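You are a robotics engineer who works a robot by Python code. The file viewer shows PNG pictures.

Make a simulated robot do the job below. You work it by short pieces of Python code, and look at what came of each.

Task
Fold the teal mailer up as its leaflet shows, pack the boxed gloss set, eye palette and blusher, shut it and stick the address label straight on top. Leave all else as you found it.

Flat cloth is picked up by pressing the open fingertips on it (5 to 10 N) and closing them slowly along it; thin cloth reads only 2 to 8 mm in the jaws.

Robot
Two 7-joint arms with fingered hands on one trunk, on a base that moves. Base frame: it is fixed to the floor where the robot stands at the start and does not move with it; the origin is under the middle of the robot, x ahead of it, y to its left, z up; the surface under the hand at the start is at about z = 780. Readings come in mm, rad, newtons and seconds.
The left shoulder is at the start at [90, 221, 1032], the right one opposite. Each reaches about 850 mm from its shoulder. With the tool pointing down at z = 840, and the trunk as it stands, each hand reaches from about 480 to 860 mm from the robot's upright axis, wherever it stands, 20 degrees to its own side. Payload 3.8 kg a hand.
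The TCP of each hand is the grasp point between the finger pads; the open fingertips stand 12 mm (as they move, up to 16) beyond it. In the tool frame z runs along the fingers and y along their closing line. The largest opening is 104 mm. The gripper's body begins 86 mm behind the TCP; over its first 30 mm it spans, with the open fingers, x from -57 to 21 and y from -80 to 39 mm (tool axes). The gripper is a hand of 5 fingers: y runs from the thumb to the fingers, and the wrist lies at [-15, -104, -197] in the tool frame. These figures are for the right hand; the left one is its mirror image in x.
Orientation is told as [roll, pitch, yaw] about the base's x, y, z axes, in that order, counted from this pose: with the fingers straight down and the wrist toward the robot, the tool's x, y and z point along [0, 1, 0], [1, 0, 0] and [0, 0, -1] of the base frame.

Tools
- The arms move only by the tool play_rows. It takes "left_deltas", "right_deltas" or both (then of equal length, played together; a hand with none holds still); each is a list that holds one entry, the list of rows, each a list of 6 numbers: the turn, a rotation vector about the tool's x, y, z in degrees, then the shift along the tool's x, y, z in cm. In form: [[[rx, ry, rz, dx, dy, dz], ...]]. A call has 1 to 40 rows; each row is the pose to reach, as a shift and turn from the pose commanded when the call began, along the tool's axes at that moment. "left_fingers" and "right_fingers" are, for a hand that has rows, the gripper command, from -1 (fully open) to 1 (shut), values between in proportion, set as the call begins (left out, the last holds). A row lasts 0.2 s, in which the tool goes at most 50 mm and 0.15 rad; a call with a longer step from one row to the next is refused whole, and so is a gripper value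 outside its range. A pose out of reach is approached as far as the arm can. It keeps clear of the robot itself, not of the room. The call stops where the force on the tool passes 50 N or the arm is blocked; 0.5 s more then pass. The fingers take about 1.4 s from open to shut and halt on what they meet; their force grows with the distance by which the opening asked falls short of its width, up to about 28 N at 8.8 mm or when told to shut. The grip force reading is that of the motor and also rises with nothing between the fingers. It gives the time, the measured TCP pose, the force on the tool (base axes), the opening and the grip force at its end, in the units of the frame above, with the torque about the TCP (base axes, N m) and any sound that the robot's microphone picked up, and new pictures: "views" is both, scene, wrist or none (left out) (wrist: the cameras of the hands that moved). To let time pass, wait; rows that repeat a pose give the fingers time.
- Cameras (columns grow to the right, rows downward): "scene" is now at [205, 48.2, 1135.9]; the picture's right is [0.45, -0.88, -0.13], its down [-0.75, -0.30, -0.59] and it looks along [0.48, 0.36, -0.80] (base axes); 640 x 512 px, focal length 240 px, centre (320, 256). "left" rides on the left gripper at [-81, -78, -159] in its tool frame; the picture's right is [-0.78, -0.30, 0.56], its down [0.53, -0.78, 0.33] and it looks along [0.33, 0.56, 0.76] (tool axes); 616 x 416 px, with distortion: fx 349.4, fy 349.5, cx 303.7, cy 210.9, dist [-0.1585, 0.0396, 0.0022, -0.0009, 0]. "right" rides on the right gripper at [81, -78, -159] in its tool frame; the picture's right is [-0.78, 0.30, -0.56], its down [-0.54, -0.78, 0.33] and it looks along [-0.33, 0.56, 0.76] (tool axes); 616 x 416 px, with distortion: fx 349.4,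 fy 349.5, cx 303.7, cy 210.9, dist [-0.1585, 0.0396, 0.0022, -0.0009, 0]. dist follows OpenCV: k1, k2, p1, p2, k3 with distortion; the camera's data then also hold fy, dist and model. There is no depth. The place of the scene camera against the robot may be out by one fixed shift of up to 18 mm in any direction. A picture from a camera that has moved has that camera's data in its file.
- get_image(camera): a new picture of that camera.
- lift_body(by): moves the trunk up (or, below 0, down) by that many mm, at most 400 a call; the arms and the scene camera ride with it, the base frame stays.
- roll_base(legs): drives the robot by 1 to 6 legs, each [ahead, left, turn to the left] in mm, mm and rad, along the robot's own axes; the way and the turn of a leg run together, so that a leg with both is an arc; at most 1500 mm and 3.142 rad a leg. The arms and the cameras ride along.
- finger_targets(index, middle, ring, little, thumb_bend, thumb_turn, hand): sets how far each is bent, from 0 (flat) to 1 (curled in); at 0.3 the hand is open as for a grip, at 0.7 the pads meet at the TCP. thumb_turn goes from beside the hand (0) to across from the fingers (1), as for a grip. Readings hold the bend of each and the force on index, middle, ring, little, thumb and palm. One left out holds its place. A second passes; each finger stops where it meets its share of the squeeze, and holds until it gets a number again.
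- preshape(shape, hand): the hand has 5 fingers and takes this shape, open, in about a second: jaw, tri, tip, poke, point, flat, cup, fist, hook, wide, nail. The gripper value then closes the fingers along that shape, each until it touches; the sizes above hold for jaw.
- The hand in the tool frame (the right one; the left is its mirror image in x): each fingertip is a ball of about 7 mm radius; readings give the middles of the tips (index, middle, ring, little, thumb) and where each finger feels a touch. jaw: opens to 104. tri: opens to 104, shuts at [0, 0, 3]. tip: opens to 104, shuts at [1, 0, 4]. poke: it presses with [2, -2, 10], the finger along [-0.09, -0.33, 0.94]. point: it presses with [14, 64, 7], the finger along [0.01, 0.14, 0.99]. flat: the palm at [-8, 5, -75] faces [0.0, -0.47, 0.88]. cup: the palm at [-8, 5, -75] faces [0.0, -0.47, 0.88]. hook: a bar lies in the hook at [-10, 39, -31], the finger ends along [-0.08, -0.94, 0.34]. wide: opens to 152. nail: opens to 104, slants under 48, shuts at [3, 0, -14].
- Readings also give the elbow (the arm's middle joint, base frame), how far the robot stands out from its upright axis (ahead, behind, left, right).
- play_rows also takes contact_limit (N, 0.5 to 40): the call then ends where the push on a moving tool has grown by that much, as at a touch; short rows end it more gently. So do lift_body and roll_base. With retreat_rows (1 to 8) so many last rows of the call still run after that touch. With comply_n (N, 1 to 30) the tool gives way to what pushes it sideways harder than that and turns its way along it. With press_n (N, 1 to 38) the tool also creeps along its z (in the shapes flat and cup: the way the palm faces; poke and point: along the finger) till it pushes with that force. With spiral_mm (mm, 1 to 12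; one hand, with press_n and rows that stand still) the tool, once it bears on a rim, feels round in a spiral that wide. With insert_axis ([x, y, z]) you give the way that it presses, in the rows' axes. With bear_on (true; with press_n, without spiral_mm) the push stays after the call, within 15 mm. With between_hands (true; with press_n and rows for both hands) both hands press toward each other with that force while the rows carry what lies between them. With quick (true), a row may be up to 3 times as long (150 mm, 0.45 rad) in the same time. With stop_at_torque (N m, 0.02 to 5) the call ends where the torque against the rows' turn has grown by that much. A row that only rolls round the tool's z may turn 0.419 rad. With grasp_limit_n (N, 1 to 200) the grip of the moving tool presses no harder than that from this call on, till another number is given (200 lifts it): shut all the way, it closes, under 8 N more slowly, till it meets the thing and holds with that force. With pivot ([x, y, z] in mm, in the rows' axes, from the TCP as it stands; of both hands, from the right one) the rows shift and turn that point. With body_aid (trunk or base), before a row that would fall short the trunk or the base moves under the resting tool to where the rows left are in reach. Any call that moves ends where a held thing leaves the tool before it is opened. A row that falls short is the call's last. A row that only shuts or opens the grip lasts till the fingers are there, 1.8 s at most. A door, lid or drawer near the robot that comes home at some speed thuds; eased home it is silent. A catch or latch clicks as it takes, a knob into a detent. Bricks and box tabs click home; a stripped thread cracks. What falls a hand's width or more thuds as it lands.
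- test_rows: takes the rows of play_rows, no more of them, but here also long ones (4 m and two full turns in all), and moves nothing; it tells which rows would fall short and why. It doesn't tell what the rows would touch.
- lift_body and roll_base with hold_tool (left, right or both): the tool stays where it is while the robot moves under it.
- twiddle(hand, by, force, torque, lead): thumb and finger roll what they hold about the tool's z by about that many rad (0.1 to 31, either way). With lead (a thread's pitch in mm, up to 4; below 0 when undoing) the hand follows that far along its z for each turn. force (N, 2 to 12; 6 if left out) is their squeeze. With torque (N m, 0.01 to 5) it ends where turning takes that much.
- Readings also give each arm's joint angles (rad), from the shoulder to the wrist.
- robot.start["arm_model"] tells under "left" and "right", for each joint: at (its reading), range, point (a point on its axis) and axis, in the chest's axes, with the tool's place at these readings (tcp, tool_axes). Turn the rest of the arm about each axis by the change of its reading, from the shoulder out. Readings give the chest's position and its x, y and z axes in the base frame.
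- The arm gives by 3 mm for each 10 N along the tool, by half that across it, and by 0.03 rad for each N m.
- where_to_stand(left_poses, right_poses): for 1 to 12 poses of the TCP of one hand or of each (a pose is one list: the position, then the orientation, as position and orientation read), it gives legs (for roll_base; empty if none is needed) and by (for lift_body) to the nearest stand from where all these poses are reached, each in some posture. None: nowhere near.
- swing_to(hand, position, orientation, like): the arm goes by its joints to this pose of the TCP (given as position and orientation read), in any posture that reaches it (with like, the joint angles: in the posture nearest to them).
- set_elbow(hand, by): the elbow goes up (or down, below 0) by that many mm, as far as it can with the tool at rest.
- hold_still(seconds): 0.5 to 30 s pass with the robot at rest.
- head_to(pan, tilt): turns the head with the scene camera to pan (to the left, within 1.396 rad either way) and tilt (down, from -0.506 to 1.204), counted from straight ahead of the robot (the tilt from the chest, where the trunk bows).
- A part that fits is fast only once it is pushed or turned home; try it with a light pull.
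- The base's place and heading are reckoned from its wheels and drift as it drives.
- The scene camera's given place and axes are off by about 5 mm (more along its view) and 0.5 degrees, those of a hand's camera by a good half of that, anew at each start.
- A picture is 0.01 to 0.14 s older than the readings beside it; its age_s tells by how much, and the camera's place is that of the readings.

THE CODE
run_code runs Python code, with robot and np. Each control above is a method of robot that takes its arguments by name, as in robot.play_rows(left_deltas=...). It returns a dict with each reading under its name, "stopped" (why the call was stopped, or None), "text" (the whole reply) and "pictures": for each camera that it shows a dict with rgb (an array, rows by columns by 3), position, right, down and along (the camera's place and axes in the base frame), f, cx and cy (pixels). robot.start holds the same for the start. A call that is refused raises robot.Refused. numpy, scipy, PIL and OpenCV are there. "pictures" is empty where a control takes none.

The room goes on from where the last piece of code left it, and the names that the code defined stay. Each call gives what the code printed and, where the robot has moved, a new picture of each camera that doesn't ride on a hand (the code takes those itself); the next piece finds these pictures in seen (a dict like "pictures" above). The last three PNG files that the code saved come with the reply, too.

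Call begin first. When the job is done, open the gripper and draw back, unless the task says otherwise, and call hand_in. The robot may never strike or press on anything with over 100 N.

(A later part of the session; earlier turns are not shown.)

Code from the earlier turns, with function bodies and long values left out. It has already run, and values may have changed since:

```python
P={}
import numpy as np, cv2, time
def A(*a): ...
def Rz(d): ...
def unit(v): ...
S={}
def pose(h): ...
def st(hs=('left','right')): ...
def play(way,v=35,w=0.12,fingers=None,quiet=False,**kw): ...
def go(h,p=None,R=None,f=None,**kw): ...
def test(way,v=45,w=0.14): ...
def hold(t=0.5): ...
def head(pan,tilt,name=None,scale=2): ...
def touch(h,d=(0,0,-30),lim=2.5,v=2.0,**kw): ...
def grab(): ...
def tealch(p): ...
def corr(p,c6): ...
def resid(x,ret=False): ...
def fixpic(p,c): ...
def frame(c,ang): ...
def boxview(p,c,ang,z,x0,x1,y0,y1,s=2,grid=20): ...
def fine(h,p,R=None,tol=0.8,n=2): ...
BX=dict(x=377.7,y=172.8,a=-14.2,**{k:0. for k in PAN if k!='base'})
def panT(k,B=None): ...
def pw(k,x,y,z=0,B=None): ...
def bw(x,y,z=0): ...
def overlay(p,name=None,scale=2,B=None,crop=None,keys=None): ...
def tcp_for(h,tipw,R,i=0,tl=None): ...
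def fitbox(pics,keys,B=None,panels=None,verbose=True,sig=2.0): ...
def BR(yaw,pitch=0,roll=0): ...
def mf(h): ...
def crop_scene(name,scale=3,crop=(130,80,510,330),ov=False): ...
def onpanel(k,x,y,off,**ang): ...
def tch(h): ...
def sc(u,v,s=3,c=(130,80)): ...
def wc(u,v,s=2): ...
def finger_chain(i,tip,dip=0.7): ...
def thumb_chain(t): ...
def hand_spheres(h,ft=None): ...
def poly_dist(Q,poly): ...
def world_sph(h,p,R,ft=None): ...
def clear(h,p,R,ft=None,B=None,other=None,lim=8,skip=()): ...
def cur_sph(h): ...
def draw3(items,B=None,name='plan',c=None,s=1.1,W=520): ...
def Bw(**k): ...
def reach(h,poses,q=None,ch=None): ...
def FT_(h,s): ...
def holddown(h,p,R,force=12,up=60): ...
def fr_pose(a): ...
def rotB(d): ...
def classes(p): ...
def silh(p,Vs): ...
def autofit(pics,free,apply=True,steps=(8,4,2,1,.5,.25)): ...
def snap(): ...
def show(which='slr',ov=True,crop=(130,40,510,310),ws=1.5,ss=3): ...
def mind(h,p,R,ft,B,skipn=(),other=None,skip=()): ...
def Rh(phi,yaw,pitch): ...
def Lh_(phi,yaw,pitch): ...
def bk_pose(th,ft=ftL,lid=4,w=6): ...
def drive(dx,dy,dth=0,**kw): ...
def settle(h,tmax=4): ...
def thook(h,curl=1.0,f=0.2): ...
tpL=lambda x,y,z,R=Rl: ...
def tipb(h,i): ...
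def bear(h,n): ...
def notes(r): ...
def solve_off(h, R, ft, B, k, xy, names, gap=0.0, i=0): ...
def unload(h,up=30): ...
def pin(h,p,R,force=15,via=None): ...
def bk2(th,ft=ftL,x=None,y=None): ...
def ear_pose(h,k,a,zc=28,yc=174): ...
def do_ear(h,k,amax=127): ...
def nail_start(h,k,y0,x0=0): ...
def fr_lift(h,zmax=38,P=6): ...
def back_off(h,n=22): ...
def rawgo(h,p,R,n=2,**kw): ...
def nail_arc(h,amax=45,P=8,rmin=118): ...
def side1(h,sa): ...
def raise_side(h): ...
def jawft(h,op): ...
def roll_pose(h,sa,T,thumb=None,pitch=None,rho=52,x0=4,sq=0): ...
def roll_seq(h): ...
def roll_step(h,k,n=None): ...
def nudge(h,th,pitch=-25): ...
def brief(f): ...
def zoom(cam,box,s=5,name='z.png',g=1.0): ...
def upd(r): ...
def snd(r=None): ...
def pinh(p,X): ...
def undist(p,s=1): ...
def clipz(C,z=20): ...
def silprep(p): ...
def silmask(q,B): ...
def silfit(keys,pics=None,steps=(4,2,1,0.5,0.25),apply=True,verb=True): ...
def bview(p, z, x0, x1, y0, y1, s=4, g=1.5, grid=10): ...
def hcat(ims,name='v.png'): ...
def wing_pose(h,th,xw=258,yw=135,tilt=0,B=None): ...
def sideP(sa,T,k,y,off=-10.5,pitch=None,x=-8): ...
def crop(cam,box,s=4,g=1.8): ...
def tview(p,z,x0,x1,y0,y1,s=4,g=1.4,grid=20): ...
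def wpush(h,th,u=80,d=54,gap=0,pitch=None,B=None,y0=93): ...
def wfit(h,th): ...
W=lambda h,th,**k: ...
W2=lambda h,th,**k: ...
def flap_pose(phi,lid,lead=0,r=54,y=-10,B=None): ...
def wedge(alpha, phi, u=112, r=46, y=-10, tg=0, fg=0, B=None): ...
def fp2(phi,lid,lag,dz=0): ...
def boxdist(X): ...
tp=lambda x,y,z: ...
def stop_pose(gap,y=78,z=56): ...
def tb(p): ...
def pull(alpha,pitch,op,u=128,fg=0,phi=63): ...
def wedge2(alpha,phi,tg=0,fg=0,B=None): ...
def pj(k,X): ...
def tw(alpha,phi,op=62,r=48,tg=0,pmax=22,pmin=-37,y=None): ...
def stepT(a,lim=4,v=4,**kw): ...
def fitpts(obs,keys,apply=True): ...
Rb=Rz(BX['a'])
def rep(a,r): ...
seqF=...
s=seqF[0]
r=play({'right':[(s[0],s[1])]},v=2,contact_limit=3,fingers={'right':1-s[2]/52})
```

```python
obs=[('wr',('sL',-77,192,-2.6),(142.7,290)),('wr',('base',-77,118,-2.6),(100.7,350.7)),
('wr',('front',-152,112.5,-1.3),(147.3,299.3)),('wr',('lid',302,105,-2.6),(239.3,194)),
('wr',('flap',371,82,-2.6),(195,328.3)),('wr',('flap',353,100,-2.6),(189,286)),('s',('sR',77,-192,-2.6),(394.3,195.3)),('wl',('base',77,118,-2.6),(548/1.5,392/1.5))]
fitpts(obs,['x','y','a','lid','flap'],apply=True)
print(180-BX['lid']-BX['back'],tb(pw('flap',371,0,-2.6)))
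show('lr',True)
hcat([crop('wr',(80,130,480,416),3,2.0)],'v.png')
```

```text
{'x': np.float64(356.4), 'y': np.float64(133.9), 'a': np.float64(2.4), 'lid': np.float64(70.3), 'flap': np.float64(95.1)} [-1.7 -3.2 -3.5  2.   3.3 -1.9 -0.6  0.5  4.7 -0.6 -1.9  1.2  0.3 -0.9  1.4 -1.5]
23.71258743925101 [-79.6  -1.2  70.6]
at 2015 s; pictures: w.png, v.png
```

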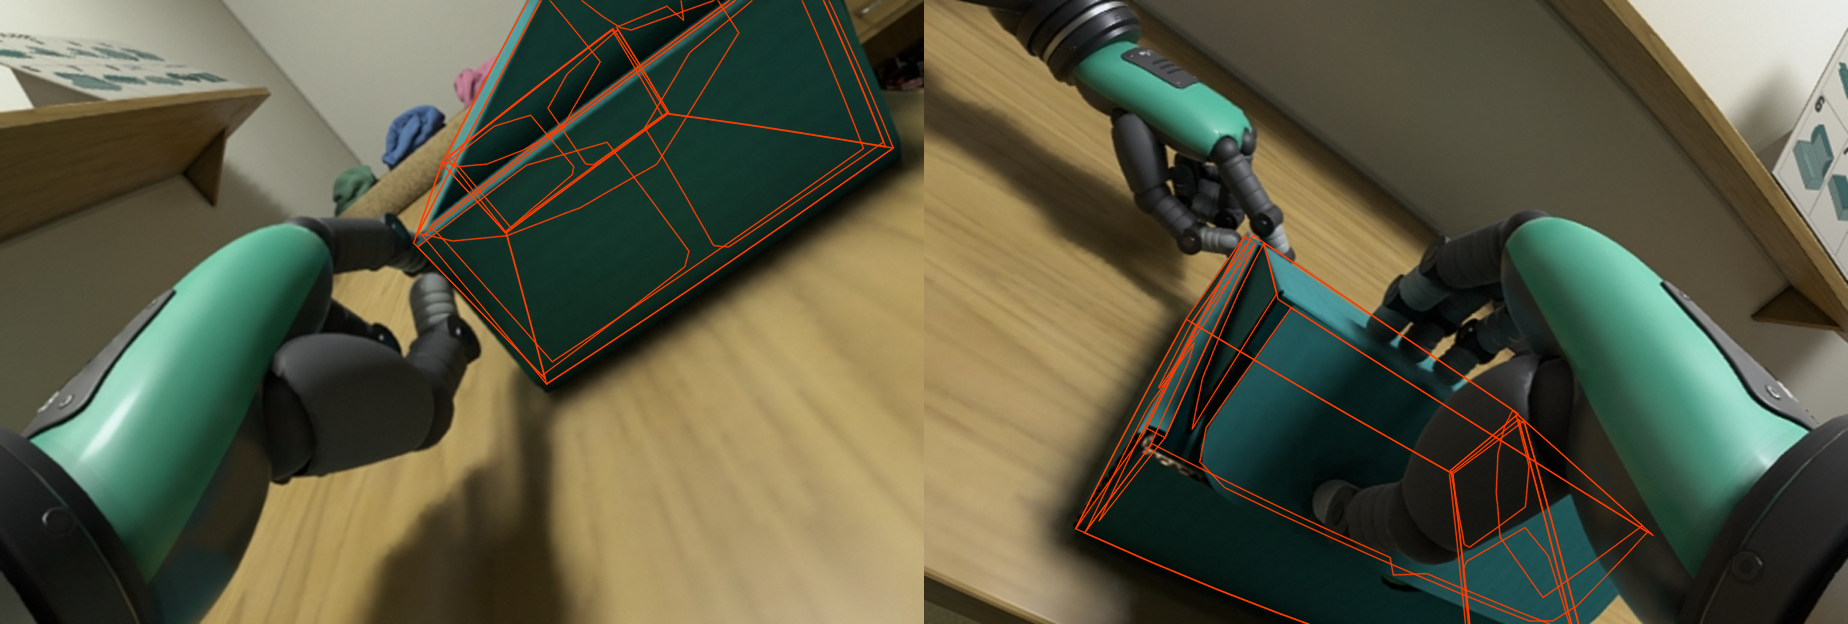

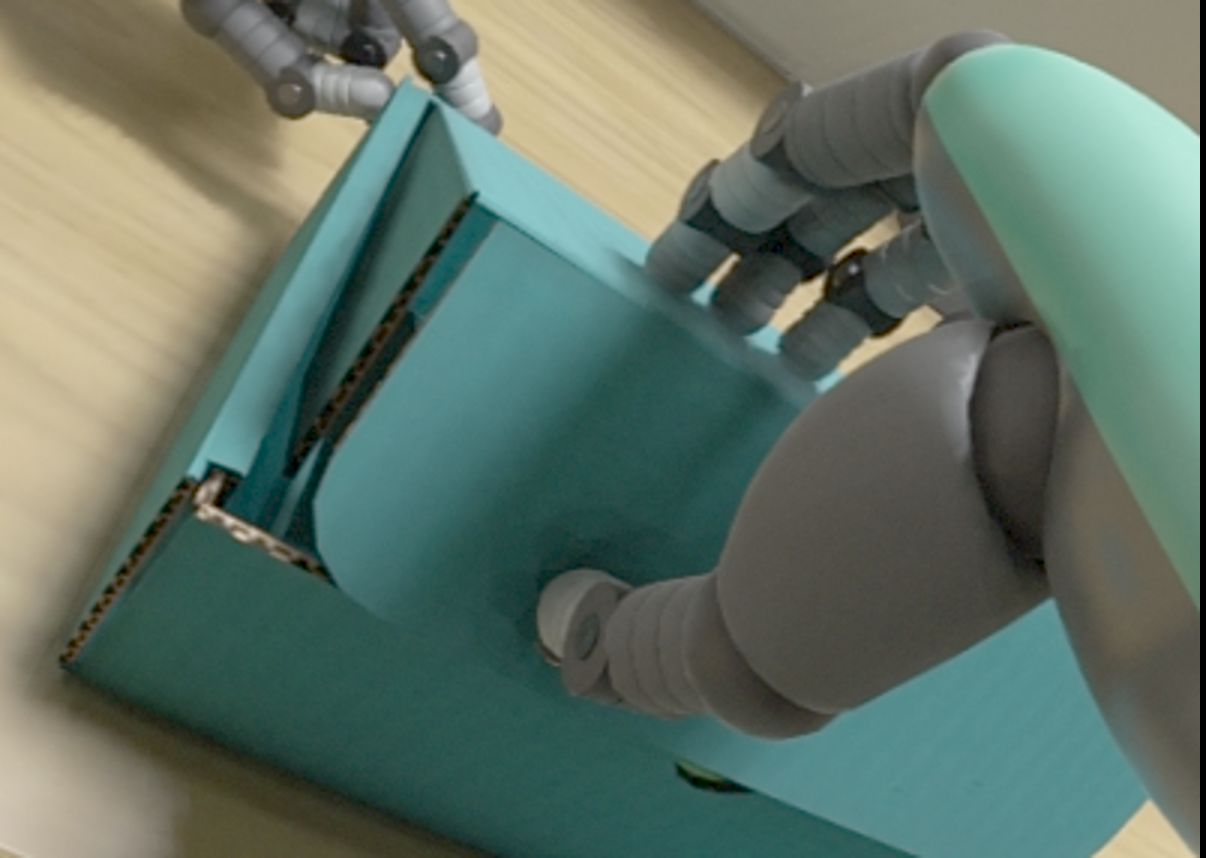

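```python
BX.update(x=354.5,y=135,a=1.8); Rb=Rz(BX['a'])
w=[pull(27,-22,60,u=112)[:2],pull(33,-14,66,u=114)[:2]]
r=play({'right':w},v=4,fingers={'right':1-70/52}); hold(0.5); rep('up',r)
p,R=pull(42,-5,70,u=116)[:2]
r=play({'right':[(p,R),(p+A(0,0,30),R)]},v=8,fingers={'right':1-80/52}); rep('up',r)
snap(); st(); show('slr',True,crop=(200,100,480,310),ss=4)
```

```text
up None FR [0.  0.1 0.6] FL [ 0.1 -0.1  0. ] th [-89.   51.1 124.2] [ -5.4  39.7 144.8] None
up None FR [-0.1  0.1 -0.1] FL [ 0.1 -0.2 -0.4] th [-86.   52.1 183.7] [  8.1  41.5 190.8] None
L p [454.9 269.2 801.3] rpy [ -0.1 -35.4 -91.6] F [ 0.6  0.  -1.4] op 95.9 ff [0.0, 0.0, 0.0, 0.0, 0.1, 0.0] q [1.31, 0.74, -1.03, 1.2, 2.4, -1.25, -1.48] elb [160.4 556.8 917.6]
R p [313.6 186.1 974.6] rpy [ 0.3 -5.   1.7] F [ 0.5 -0.2  0.2] op 79.0 ff [0.0, 0.0, 0.0, 0.2, 0.0, 0.0] q [2.29, 0.45, -1.51, 2.11, 1.3, -1.62, 1.62] elb [ 197.6 -162.5 1146.5]
at 2021 s; pictures: scene, s.png, w.png
```

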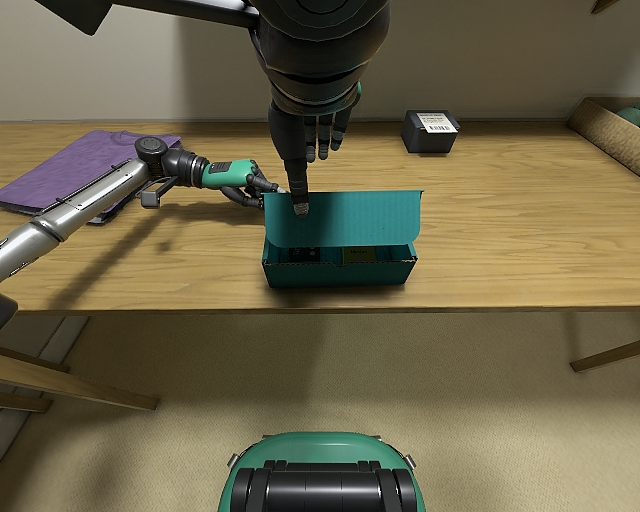

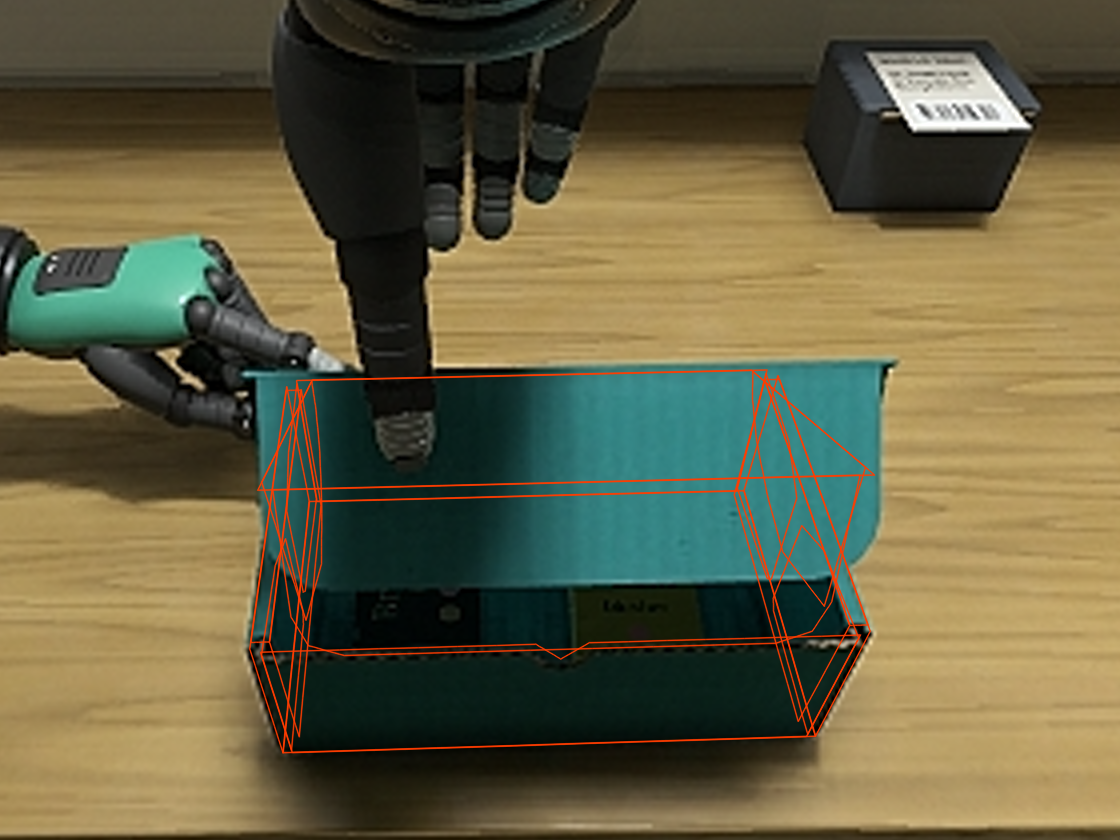

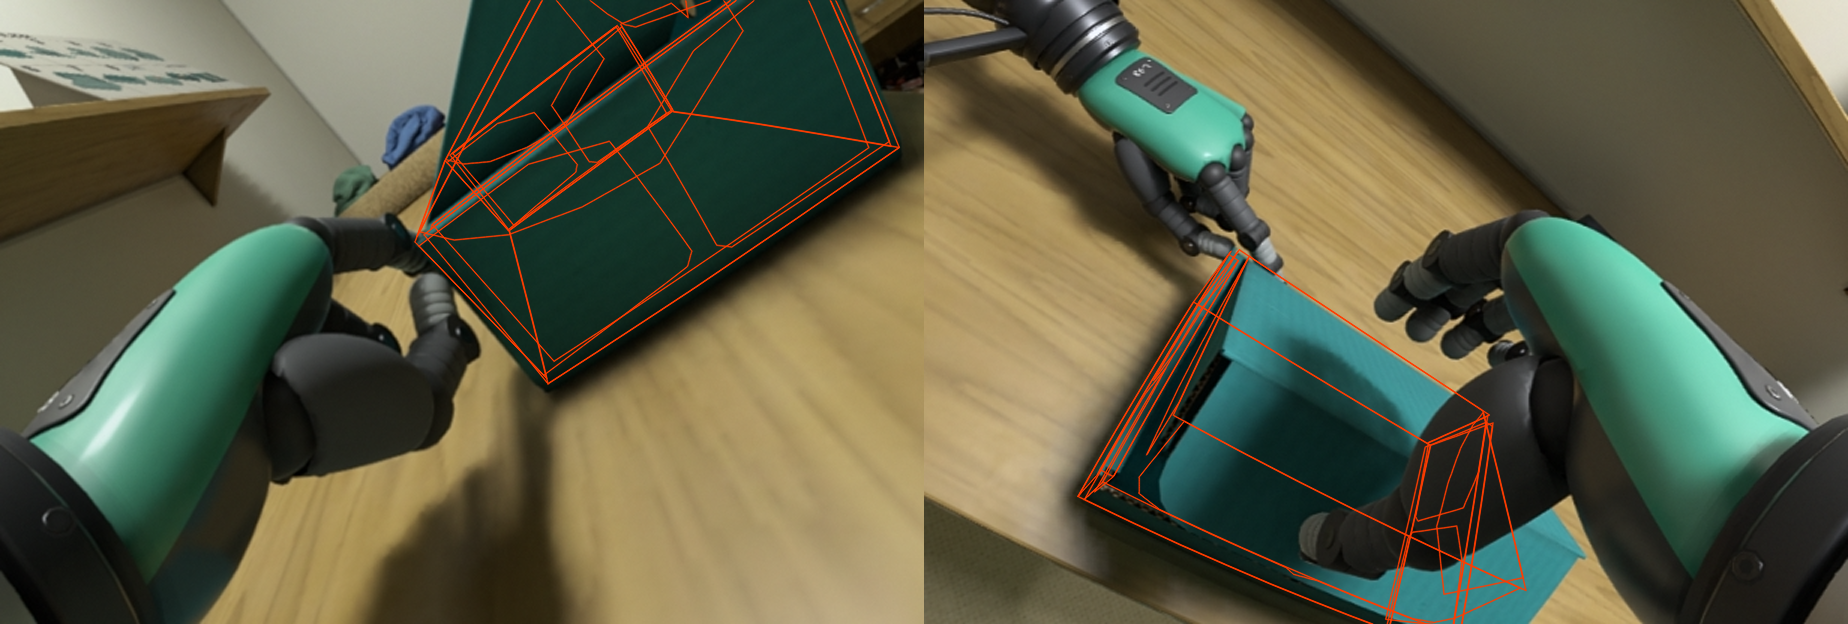

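```python
BX.update(lid=55,flap=72)
silfit(['lid','flap'])
CAMR=dict(pos=A(81,-78,-159),right=unit(A(-0.78,0.30,-0.56)),down=unit(A(-0.54,-0.78,0.33)),along=unit(A(-0.33,0.56,0.76)))
def viewpose(h,tgt,R,uv=(200,260),dist=200):
    c=CAMR; d=unit(c['along']+c['right']*(uv[0]-303.7)/349.4+c['down']*(uv[1]-210.9)/349.4)
    return np.array(tgt)-R@(c['pos']+d*dist),R
tg=bw(-25,-108,80)
for yaw,pt,uv,d in [(50,-15,(170,260),190),(70,-15,(170,260),190),(60,-25,(170,260),190)]:
    p,R=viewpose('right',tg,BR(yaw,pt),uv,d)
    print(yaw,pt,tb(p),tb(p+R@CAMR['pos']),clear('right',p,R,jawft('right',80),BX,lim=30),reach('right',[(p,R)]))
p,R=viewpose('right',tg,BR(60,-20),(170,260),190)
way=[(pose('right')[0]+A(0,0,25),BR(0,-3)),(bw(-30,-120,215),BR(25,-5)),(p+A(0,0,40),BR(50,-12)),(p,R)]
for w_ in way: print(tb(w_[0]),clear('right',*w_,jawft('right',80),BX,lim=25))
print(test({'right':way})[:200])
```

```text
silfit {'lid': 56.5, 'flap': 73.5} gain 1626
50 -15 [  30.6 -138.   104.6] [-106.4 -175.1  238. ] idx3/lid:5 idx3/wR:8 mid3/lid:13 mid3/wR:14 idx2/lid:16 idx2/wR:18 ring3/lid:27 ring3/wR:28 mid2/lid:28 ('0.43', [1.8, 1.31, -1.43, 2.08, 1.75, -0.75, -0.2])
70 -15 [  37.5 -117.2  104.6] [ -78.5 -198.9  238. ] idx3/lid:0 mid3/lid:9 idx2/lid:11 ring3/lid:22 mid2/lid:24 mid3/wR:27 idx1/lid:27 idx3/wR:28 ('0.66', [1.69, 1.14, -1.3, 1.86, 2.07, -0.95, -0.7])
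60 -25 [  32.7 -131.7  106.5] [-106.4 -210.7  217.6] idx3/lid:9 idx3/wR:16 mid3/lid:18 idx2/lid:18 mid3/wR:20 idx2/wR:22 ring3/lid:29 ('0.51', [1.67, 1.33, -1.37, 2.01, 2.16, -0.66, -0.72])
[-39.3  52.4 216. ] 
[ -30. -120.  215.] 
[  33.8 -129.8  145.6] 
[  33.8 -129.8  105.6] idx3/lid:6 mid3/lid:15 idx2/lid:16 idx3/wR:16 mid3/wR:18 idx2/wR:23
every row is in reach
right fingertips at the last pose, as now bent (base frame): [[378.0, 164.0, 901.0], [394.0, 160.0, 901.0], [411.0, 155.0, 905.0], [423.0, 146.0, 916.0], [365.0, 76.0, 870.0]]
at 2021 s; pictures: scene
```

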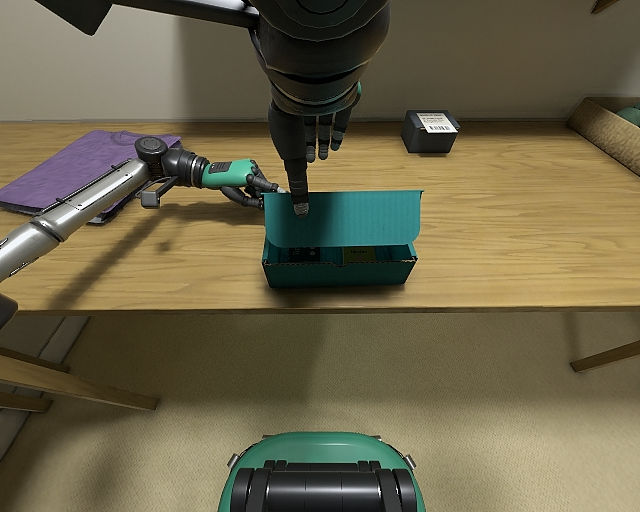

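```python
p,R=viewpose('right',tg,BR(50,-22),(170,250),225)
print(tb(p),clear('right',p,R,jawft('right',60),BX,lim=40))
way=[(pose('right')[0]+A(0,0,25),BR(0,-3)),(bw(-30,-120,215),BR(25,-5)),(p+A(0,-10,50),BR(45,-14)),(p,R)]
print(test({'right':way})[:30])
r=play({'right':way},fingers={'right':1-60/52}); st(['right'])
snap(); show('r',True); hcat([crop('wr',(40,100,340,400),4,1.8)],'v.png')
```

```text
[  11.2 -160.4  129.5] idx3/wR:22 idx3/lid:22 idx2/lid:29 idx2/wR:30 mid3/wR:35 mid3/lid:35
every row is in reach
right fi
R p [370.9 -23.7 911.9] rpy [  0.4 -22.3  51.6] F [0.1 0.3 0.1] op 58.9 ff [0.0, 0.1, 0.0, 0.0, 0.1, 0.1] q [1.78, 1.48, -1.41, 2.15, 1.95, -0.65, -0.39] elb [  -1.1 -348.4 1030.8]
at 2024 s; pictures: scene, w.png, v.png
```

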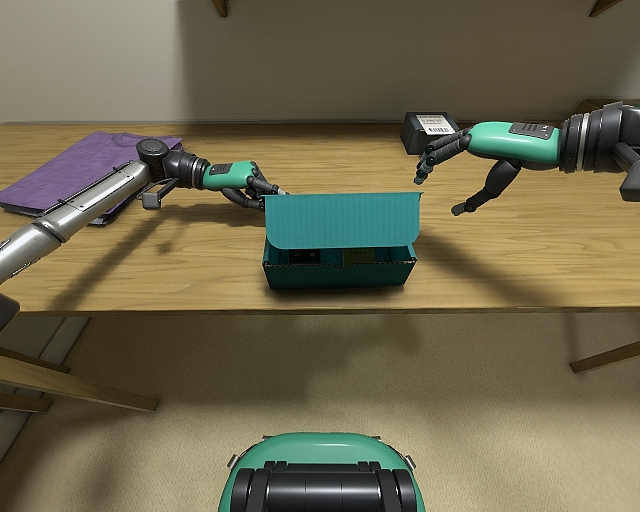

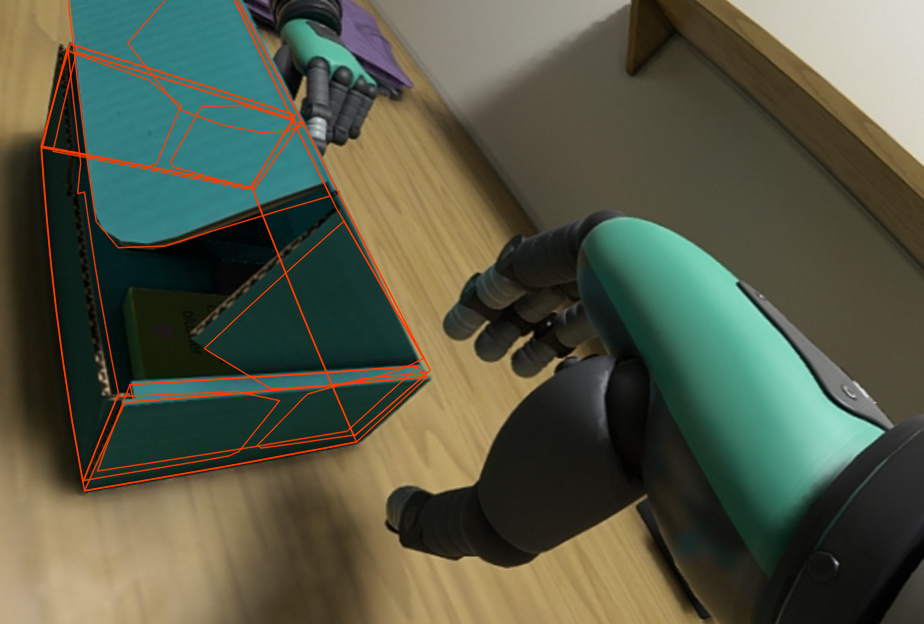

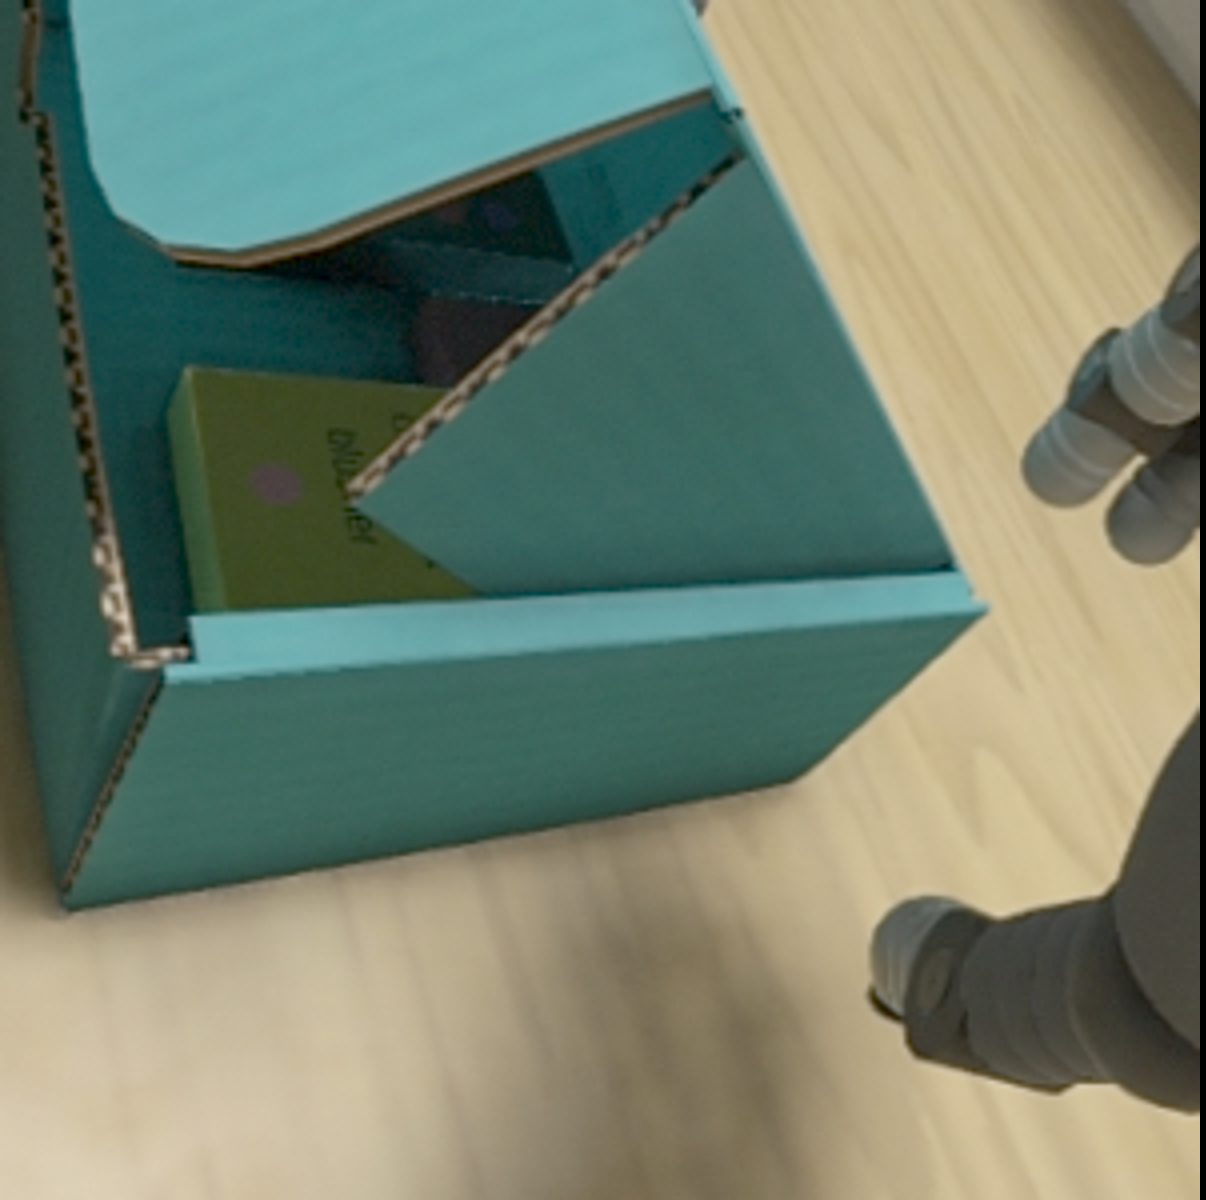

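```python
R=BR(55,-22); ft=jawft('right',60)
def idxpose(alpha,x=-12,y=-88,gap=0):
    # index tip above lid at box x
    hx,hz=tb(pw('lid',152,0,0))[[0,2]]; a=np.radians(alpha)
    z=hz+(hx-x)*np.tan(a)+(10.2+gap)/np.cos(a)
    return bw(x,y,z)-R@ft[0]
B=dict(BX)
p0=idxpose(37.5,x=-8,gap=10)
print(tb(p0),clear('right',p0,R,ft,BX,lim=20))
way=[(pose('right')[0]+A(0,0,40),R),(p0+A(0,0,8),R),(p0,R)]
for w_ in way: print(clear('right',*w_,ft,BX,lim=12))
play({'right':way},v=20)
ims=[]
for al,x in [(36,-9),(32,-11),(29,-13),(27,-14),(25,-15),(23,-16)]:
    r=go('right',idxpose(al,x=x),R,v=2.5,contact_limit=2.5); hold(0.5)
    F=Rb.T@mf('right'); print(al,r['stopped'] and 'STOP',F.round(1),tipb('right',0),S['right'].get('finger_forces') if isinstance(S.get('right'),dict) else '')
    snap(); ims.append(crop('wr',(60,180,360,416),2,1.8))
    if r['stopped'] or F[2]>3.5: break
st(['right'])
hcat(ims[-3:],'v.png')
```

```text
[ -23.6 -120.8  158.8] idx3/lid:11 mid3/lid:19 idx3/wR:19


idx3/lid:11
36 None [-0.1  0.5 -0.1] [ -9.2 -87.2 153.8] 
32 None [-0.   0.   0.6] [-10.1 -90.3 144.9] 
29 None [0.3 0.1 0.5] [-12.2 -87.3 140.1] 
27 None [ 0.2 -0.2  1.4] [-14.2 -87.5 133.8] 
25 None [0.6 0.2 1.1] [-14.6 -87.4 132.2] 
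23 None [0.3 0.4 0.9] [-16.2 -87.4 128.4] 
R p [325.9  13.9 902. ] rpy [  0.3 -22.2  56.5] F [-0.5 -0.8  0. ] op 59.4 ff [0.6, 0.1, 0.0, 0.0, 0.0, 0.0] q [1.72, 1.5, -1.38, 2.31, 1.9, -0.61, -0.35] elb [  -7.3 -347.6 1031.2]
at 2038 s; pictures: scene, v.png
```

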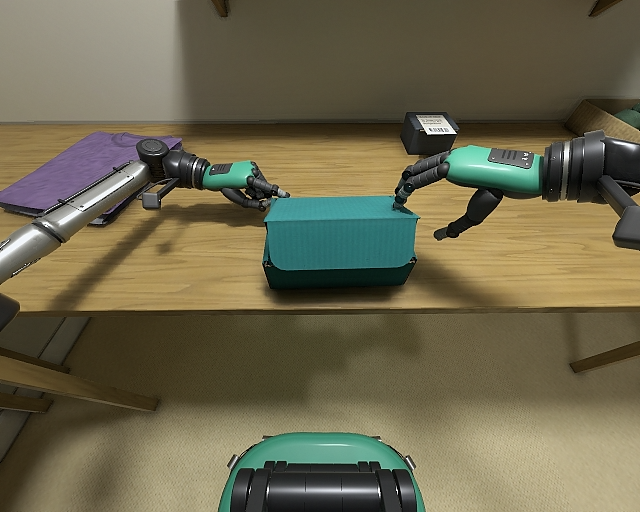

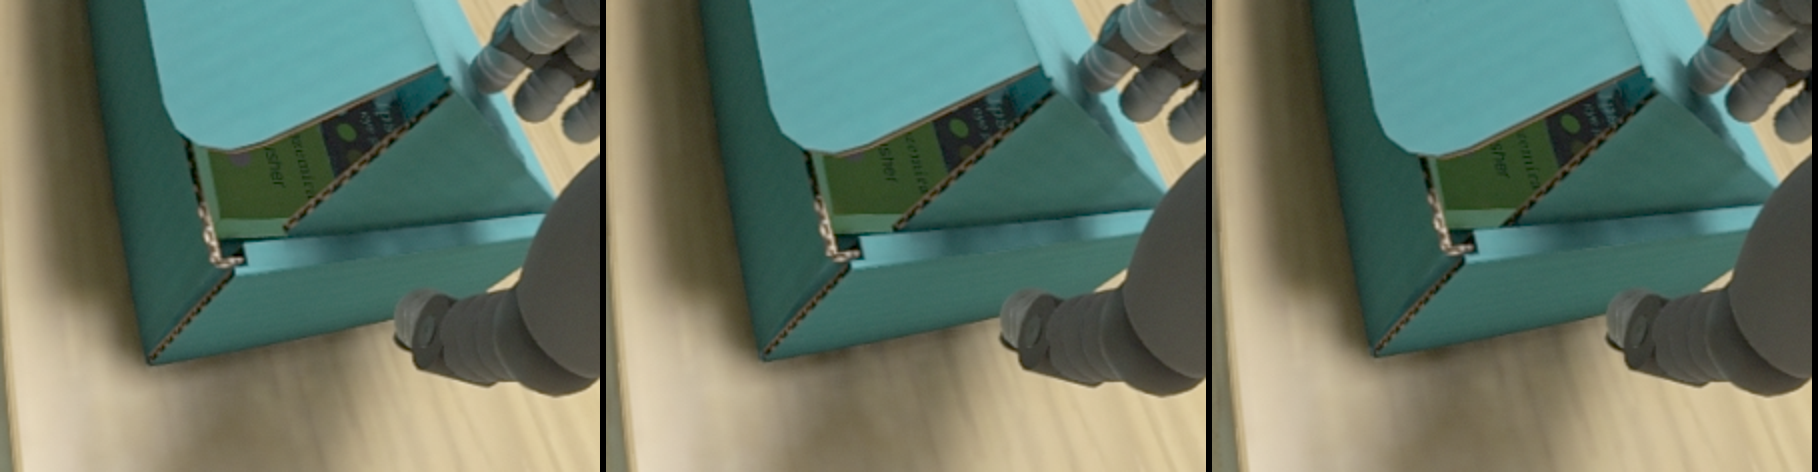

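```python
ims=[]
for al,x in [(21,-17),(19,-18)]:
    r=go('right',idxpose(al,x=x),R,v=2,contact_limit=2.5); hold(0.5)
    F=Rb.T@mf('right'); print(al,r['stopped'] and 'STOP',F.round(1),tipb('right',0),tch('right'))
    snap(); ims.append(crop('wr',(60,150,360,416),3,1.8))
    if r['stopped'] or F[2]>3.5: break
st(['right'])
hcat(ims[-2:],'v.png')
B=silfit(['lid','flap'],apply=False); print(180-B['lid']-B['back'])
BX.update(lid=B['lid'],flap=B['flap']); show('slr',True,crop=(200,100,480,310),ss=4)
```

```text
21 None [0.1 0.5 0.9] [-16.5 -88.9 124.3] [[8.3, 33.8, 8.0], None, None, None, None]
19 None [0.1 0.1 1.5] [-17.6 -87.4 118.8] [[8.0, 33.4, 8.7], None, None, None, None]
R p [325.4  13.7 891.8] rpy [  0.3 -22.2  56.5] F [ 0.7 -0.3  0.7] op 59.7 ff [1.4, 0.1, 0.0, 0.1, 0.0, 0.0] q [1.7, 1.51, -1.4, 2.31, 1.89, -0.59, -0.36] elb [  -7.3 -349.6 1028.7]
silfit {'lid': 73.5, 'flap': 75.5} gain 8101
20.5
at 2042 s; pictures: scene, v.png, s.png, w.png
```

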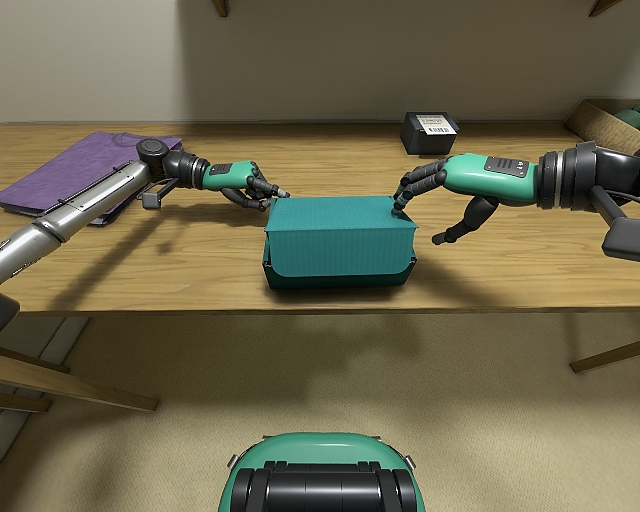

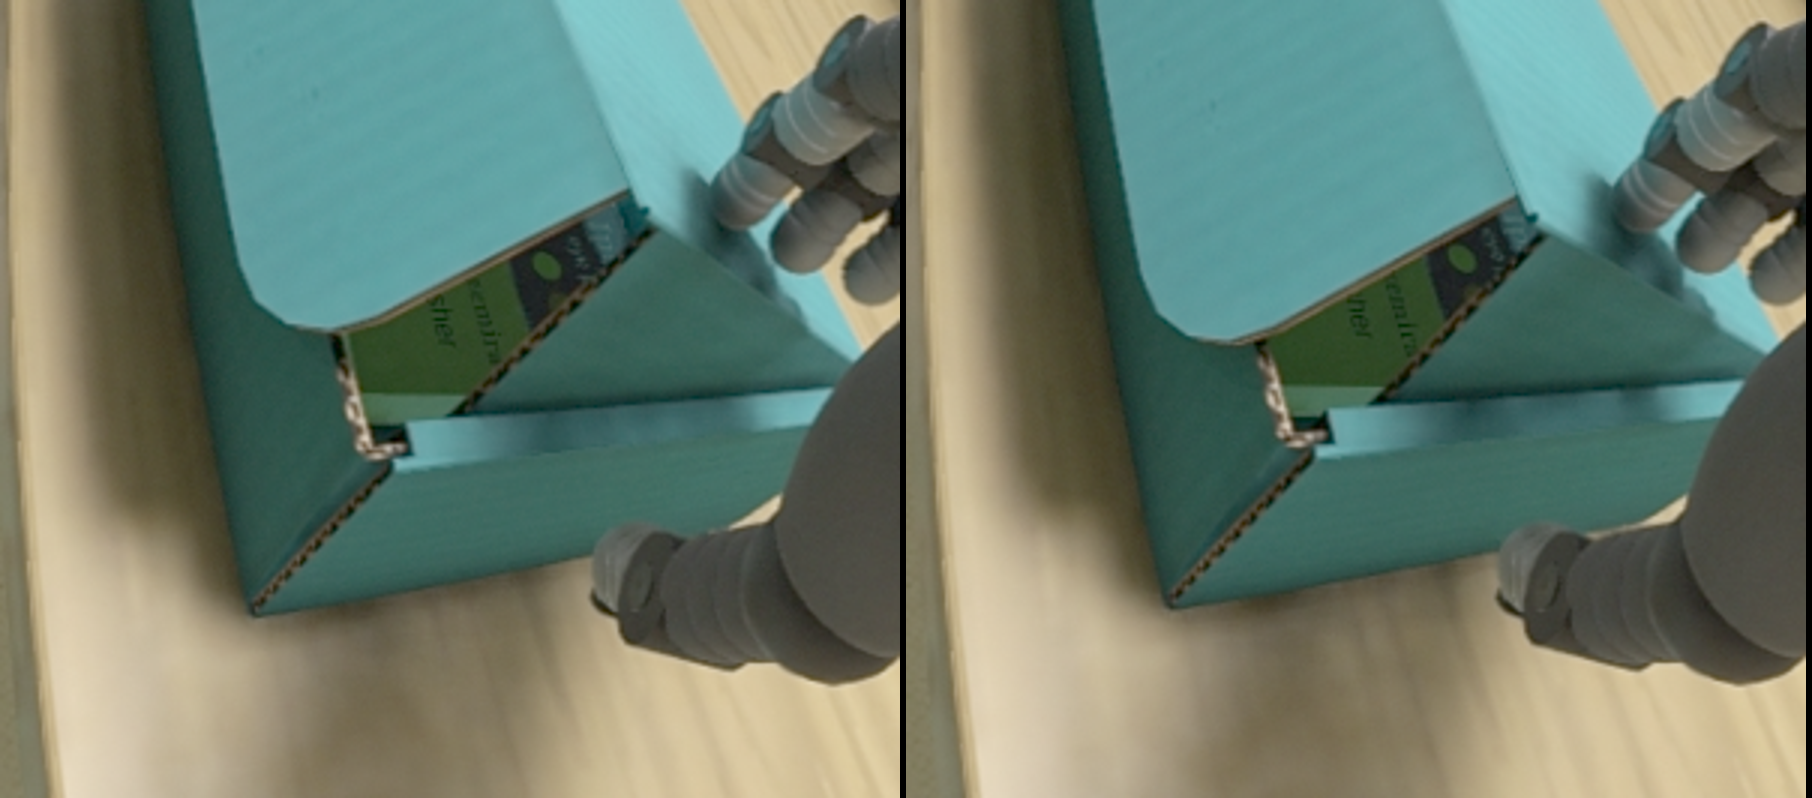

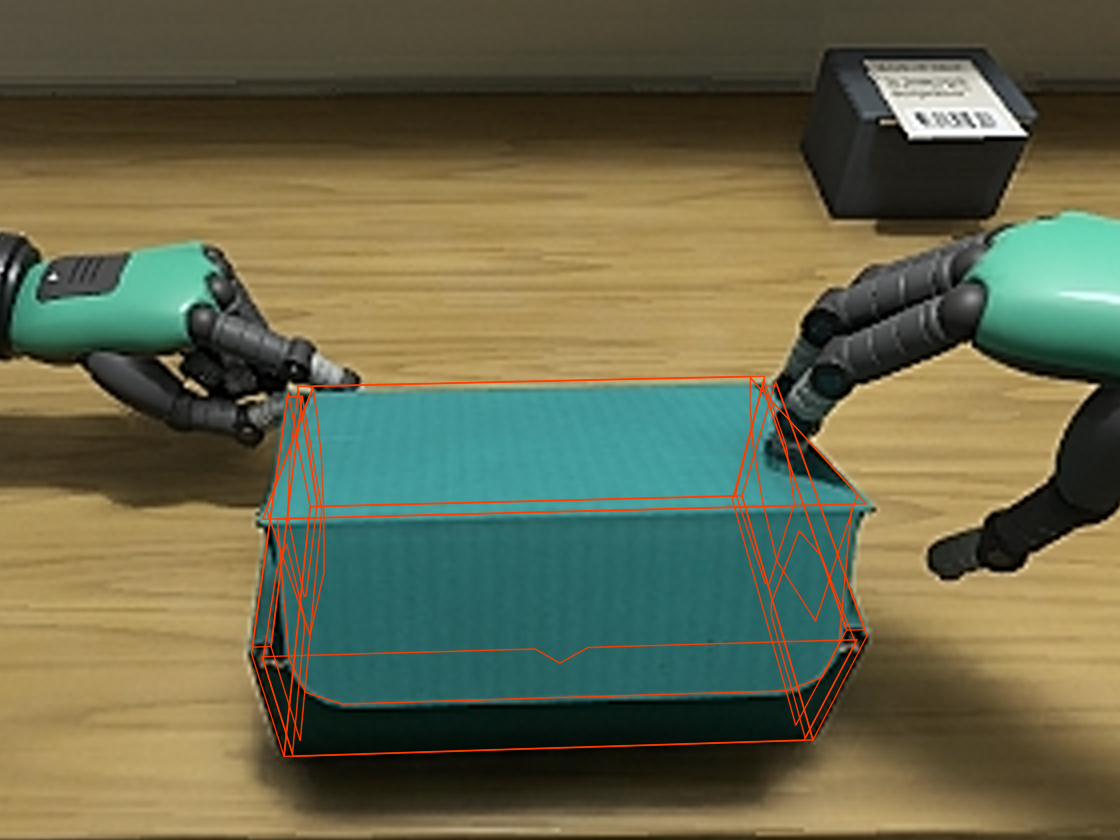

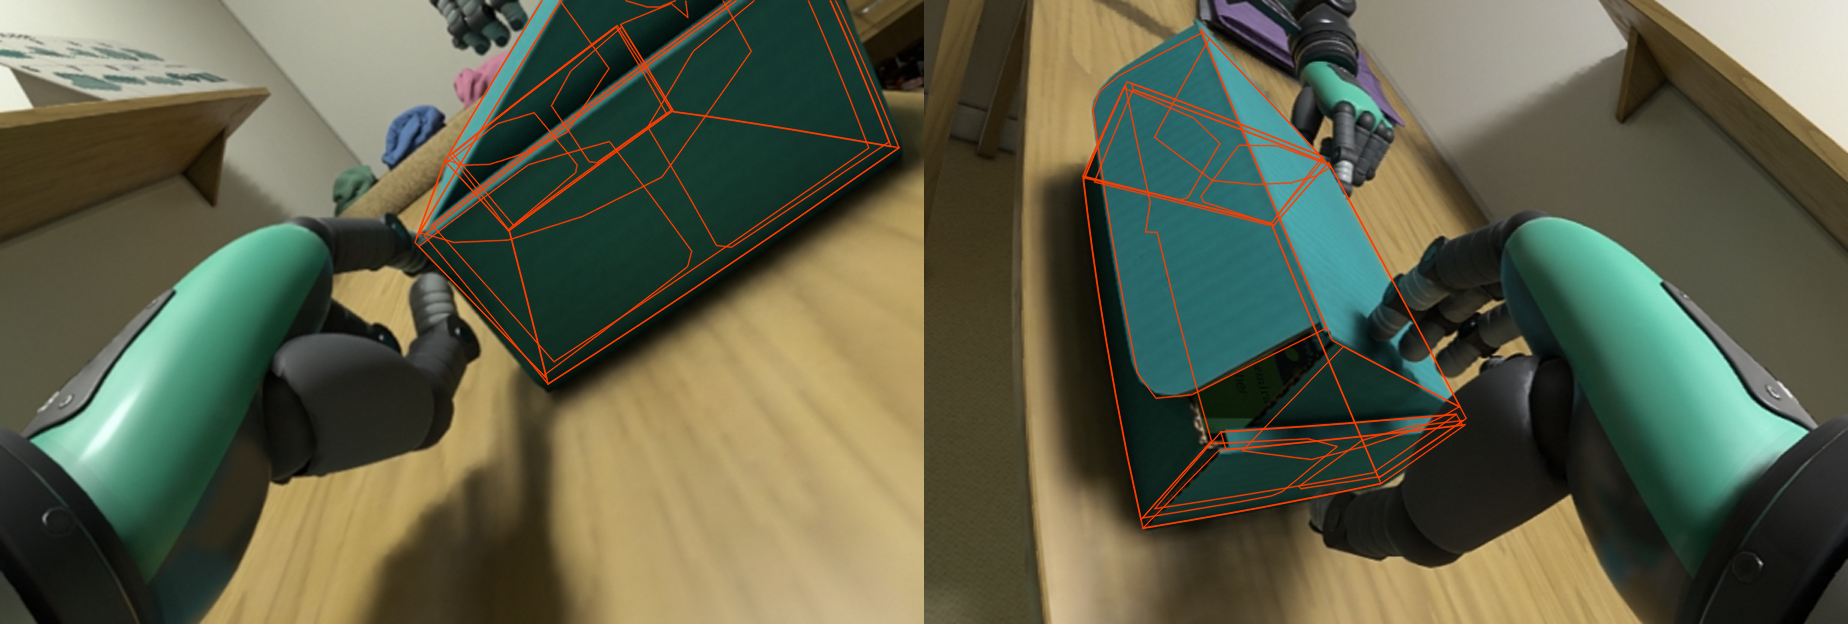

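```python
p,R_=pose('right')
play({'right':[(p+A(0,0,25),R),(p+A(0,-5,60),R)]},v=10)
snap(); 
B=dict(BX); BX.update(lid=62)
silfit(['lid','flap']); print('alpha',180-BX['lid']-BX['back'])
silfit(['x','y','a'],[P['s']],apply=False)
show('slr',True,crop=(200,100,480,310),ss=4)
```

```text
silfit {'lid': 60, 'flap': 73.8} gain 730
alpha 34.0
silfit {'x': 355.5, 'y': 134.5, 'a': 2.0} gain 271
at 2044 s; pictures: scene, s.png, w.png
```

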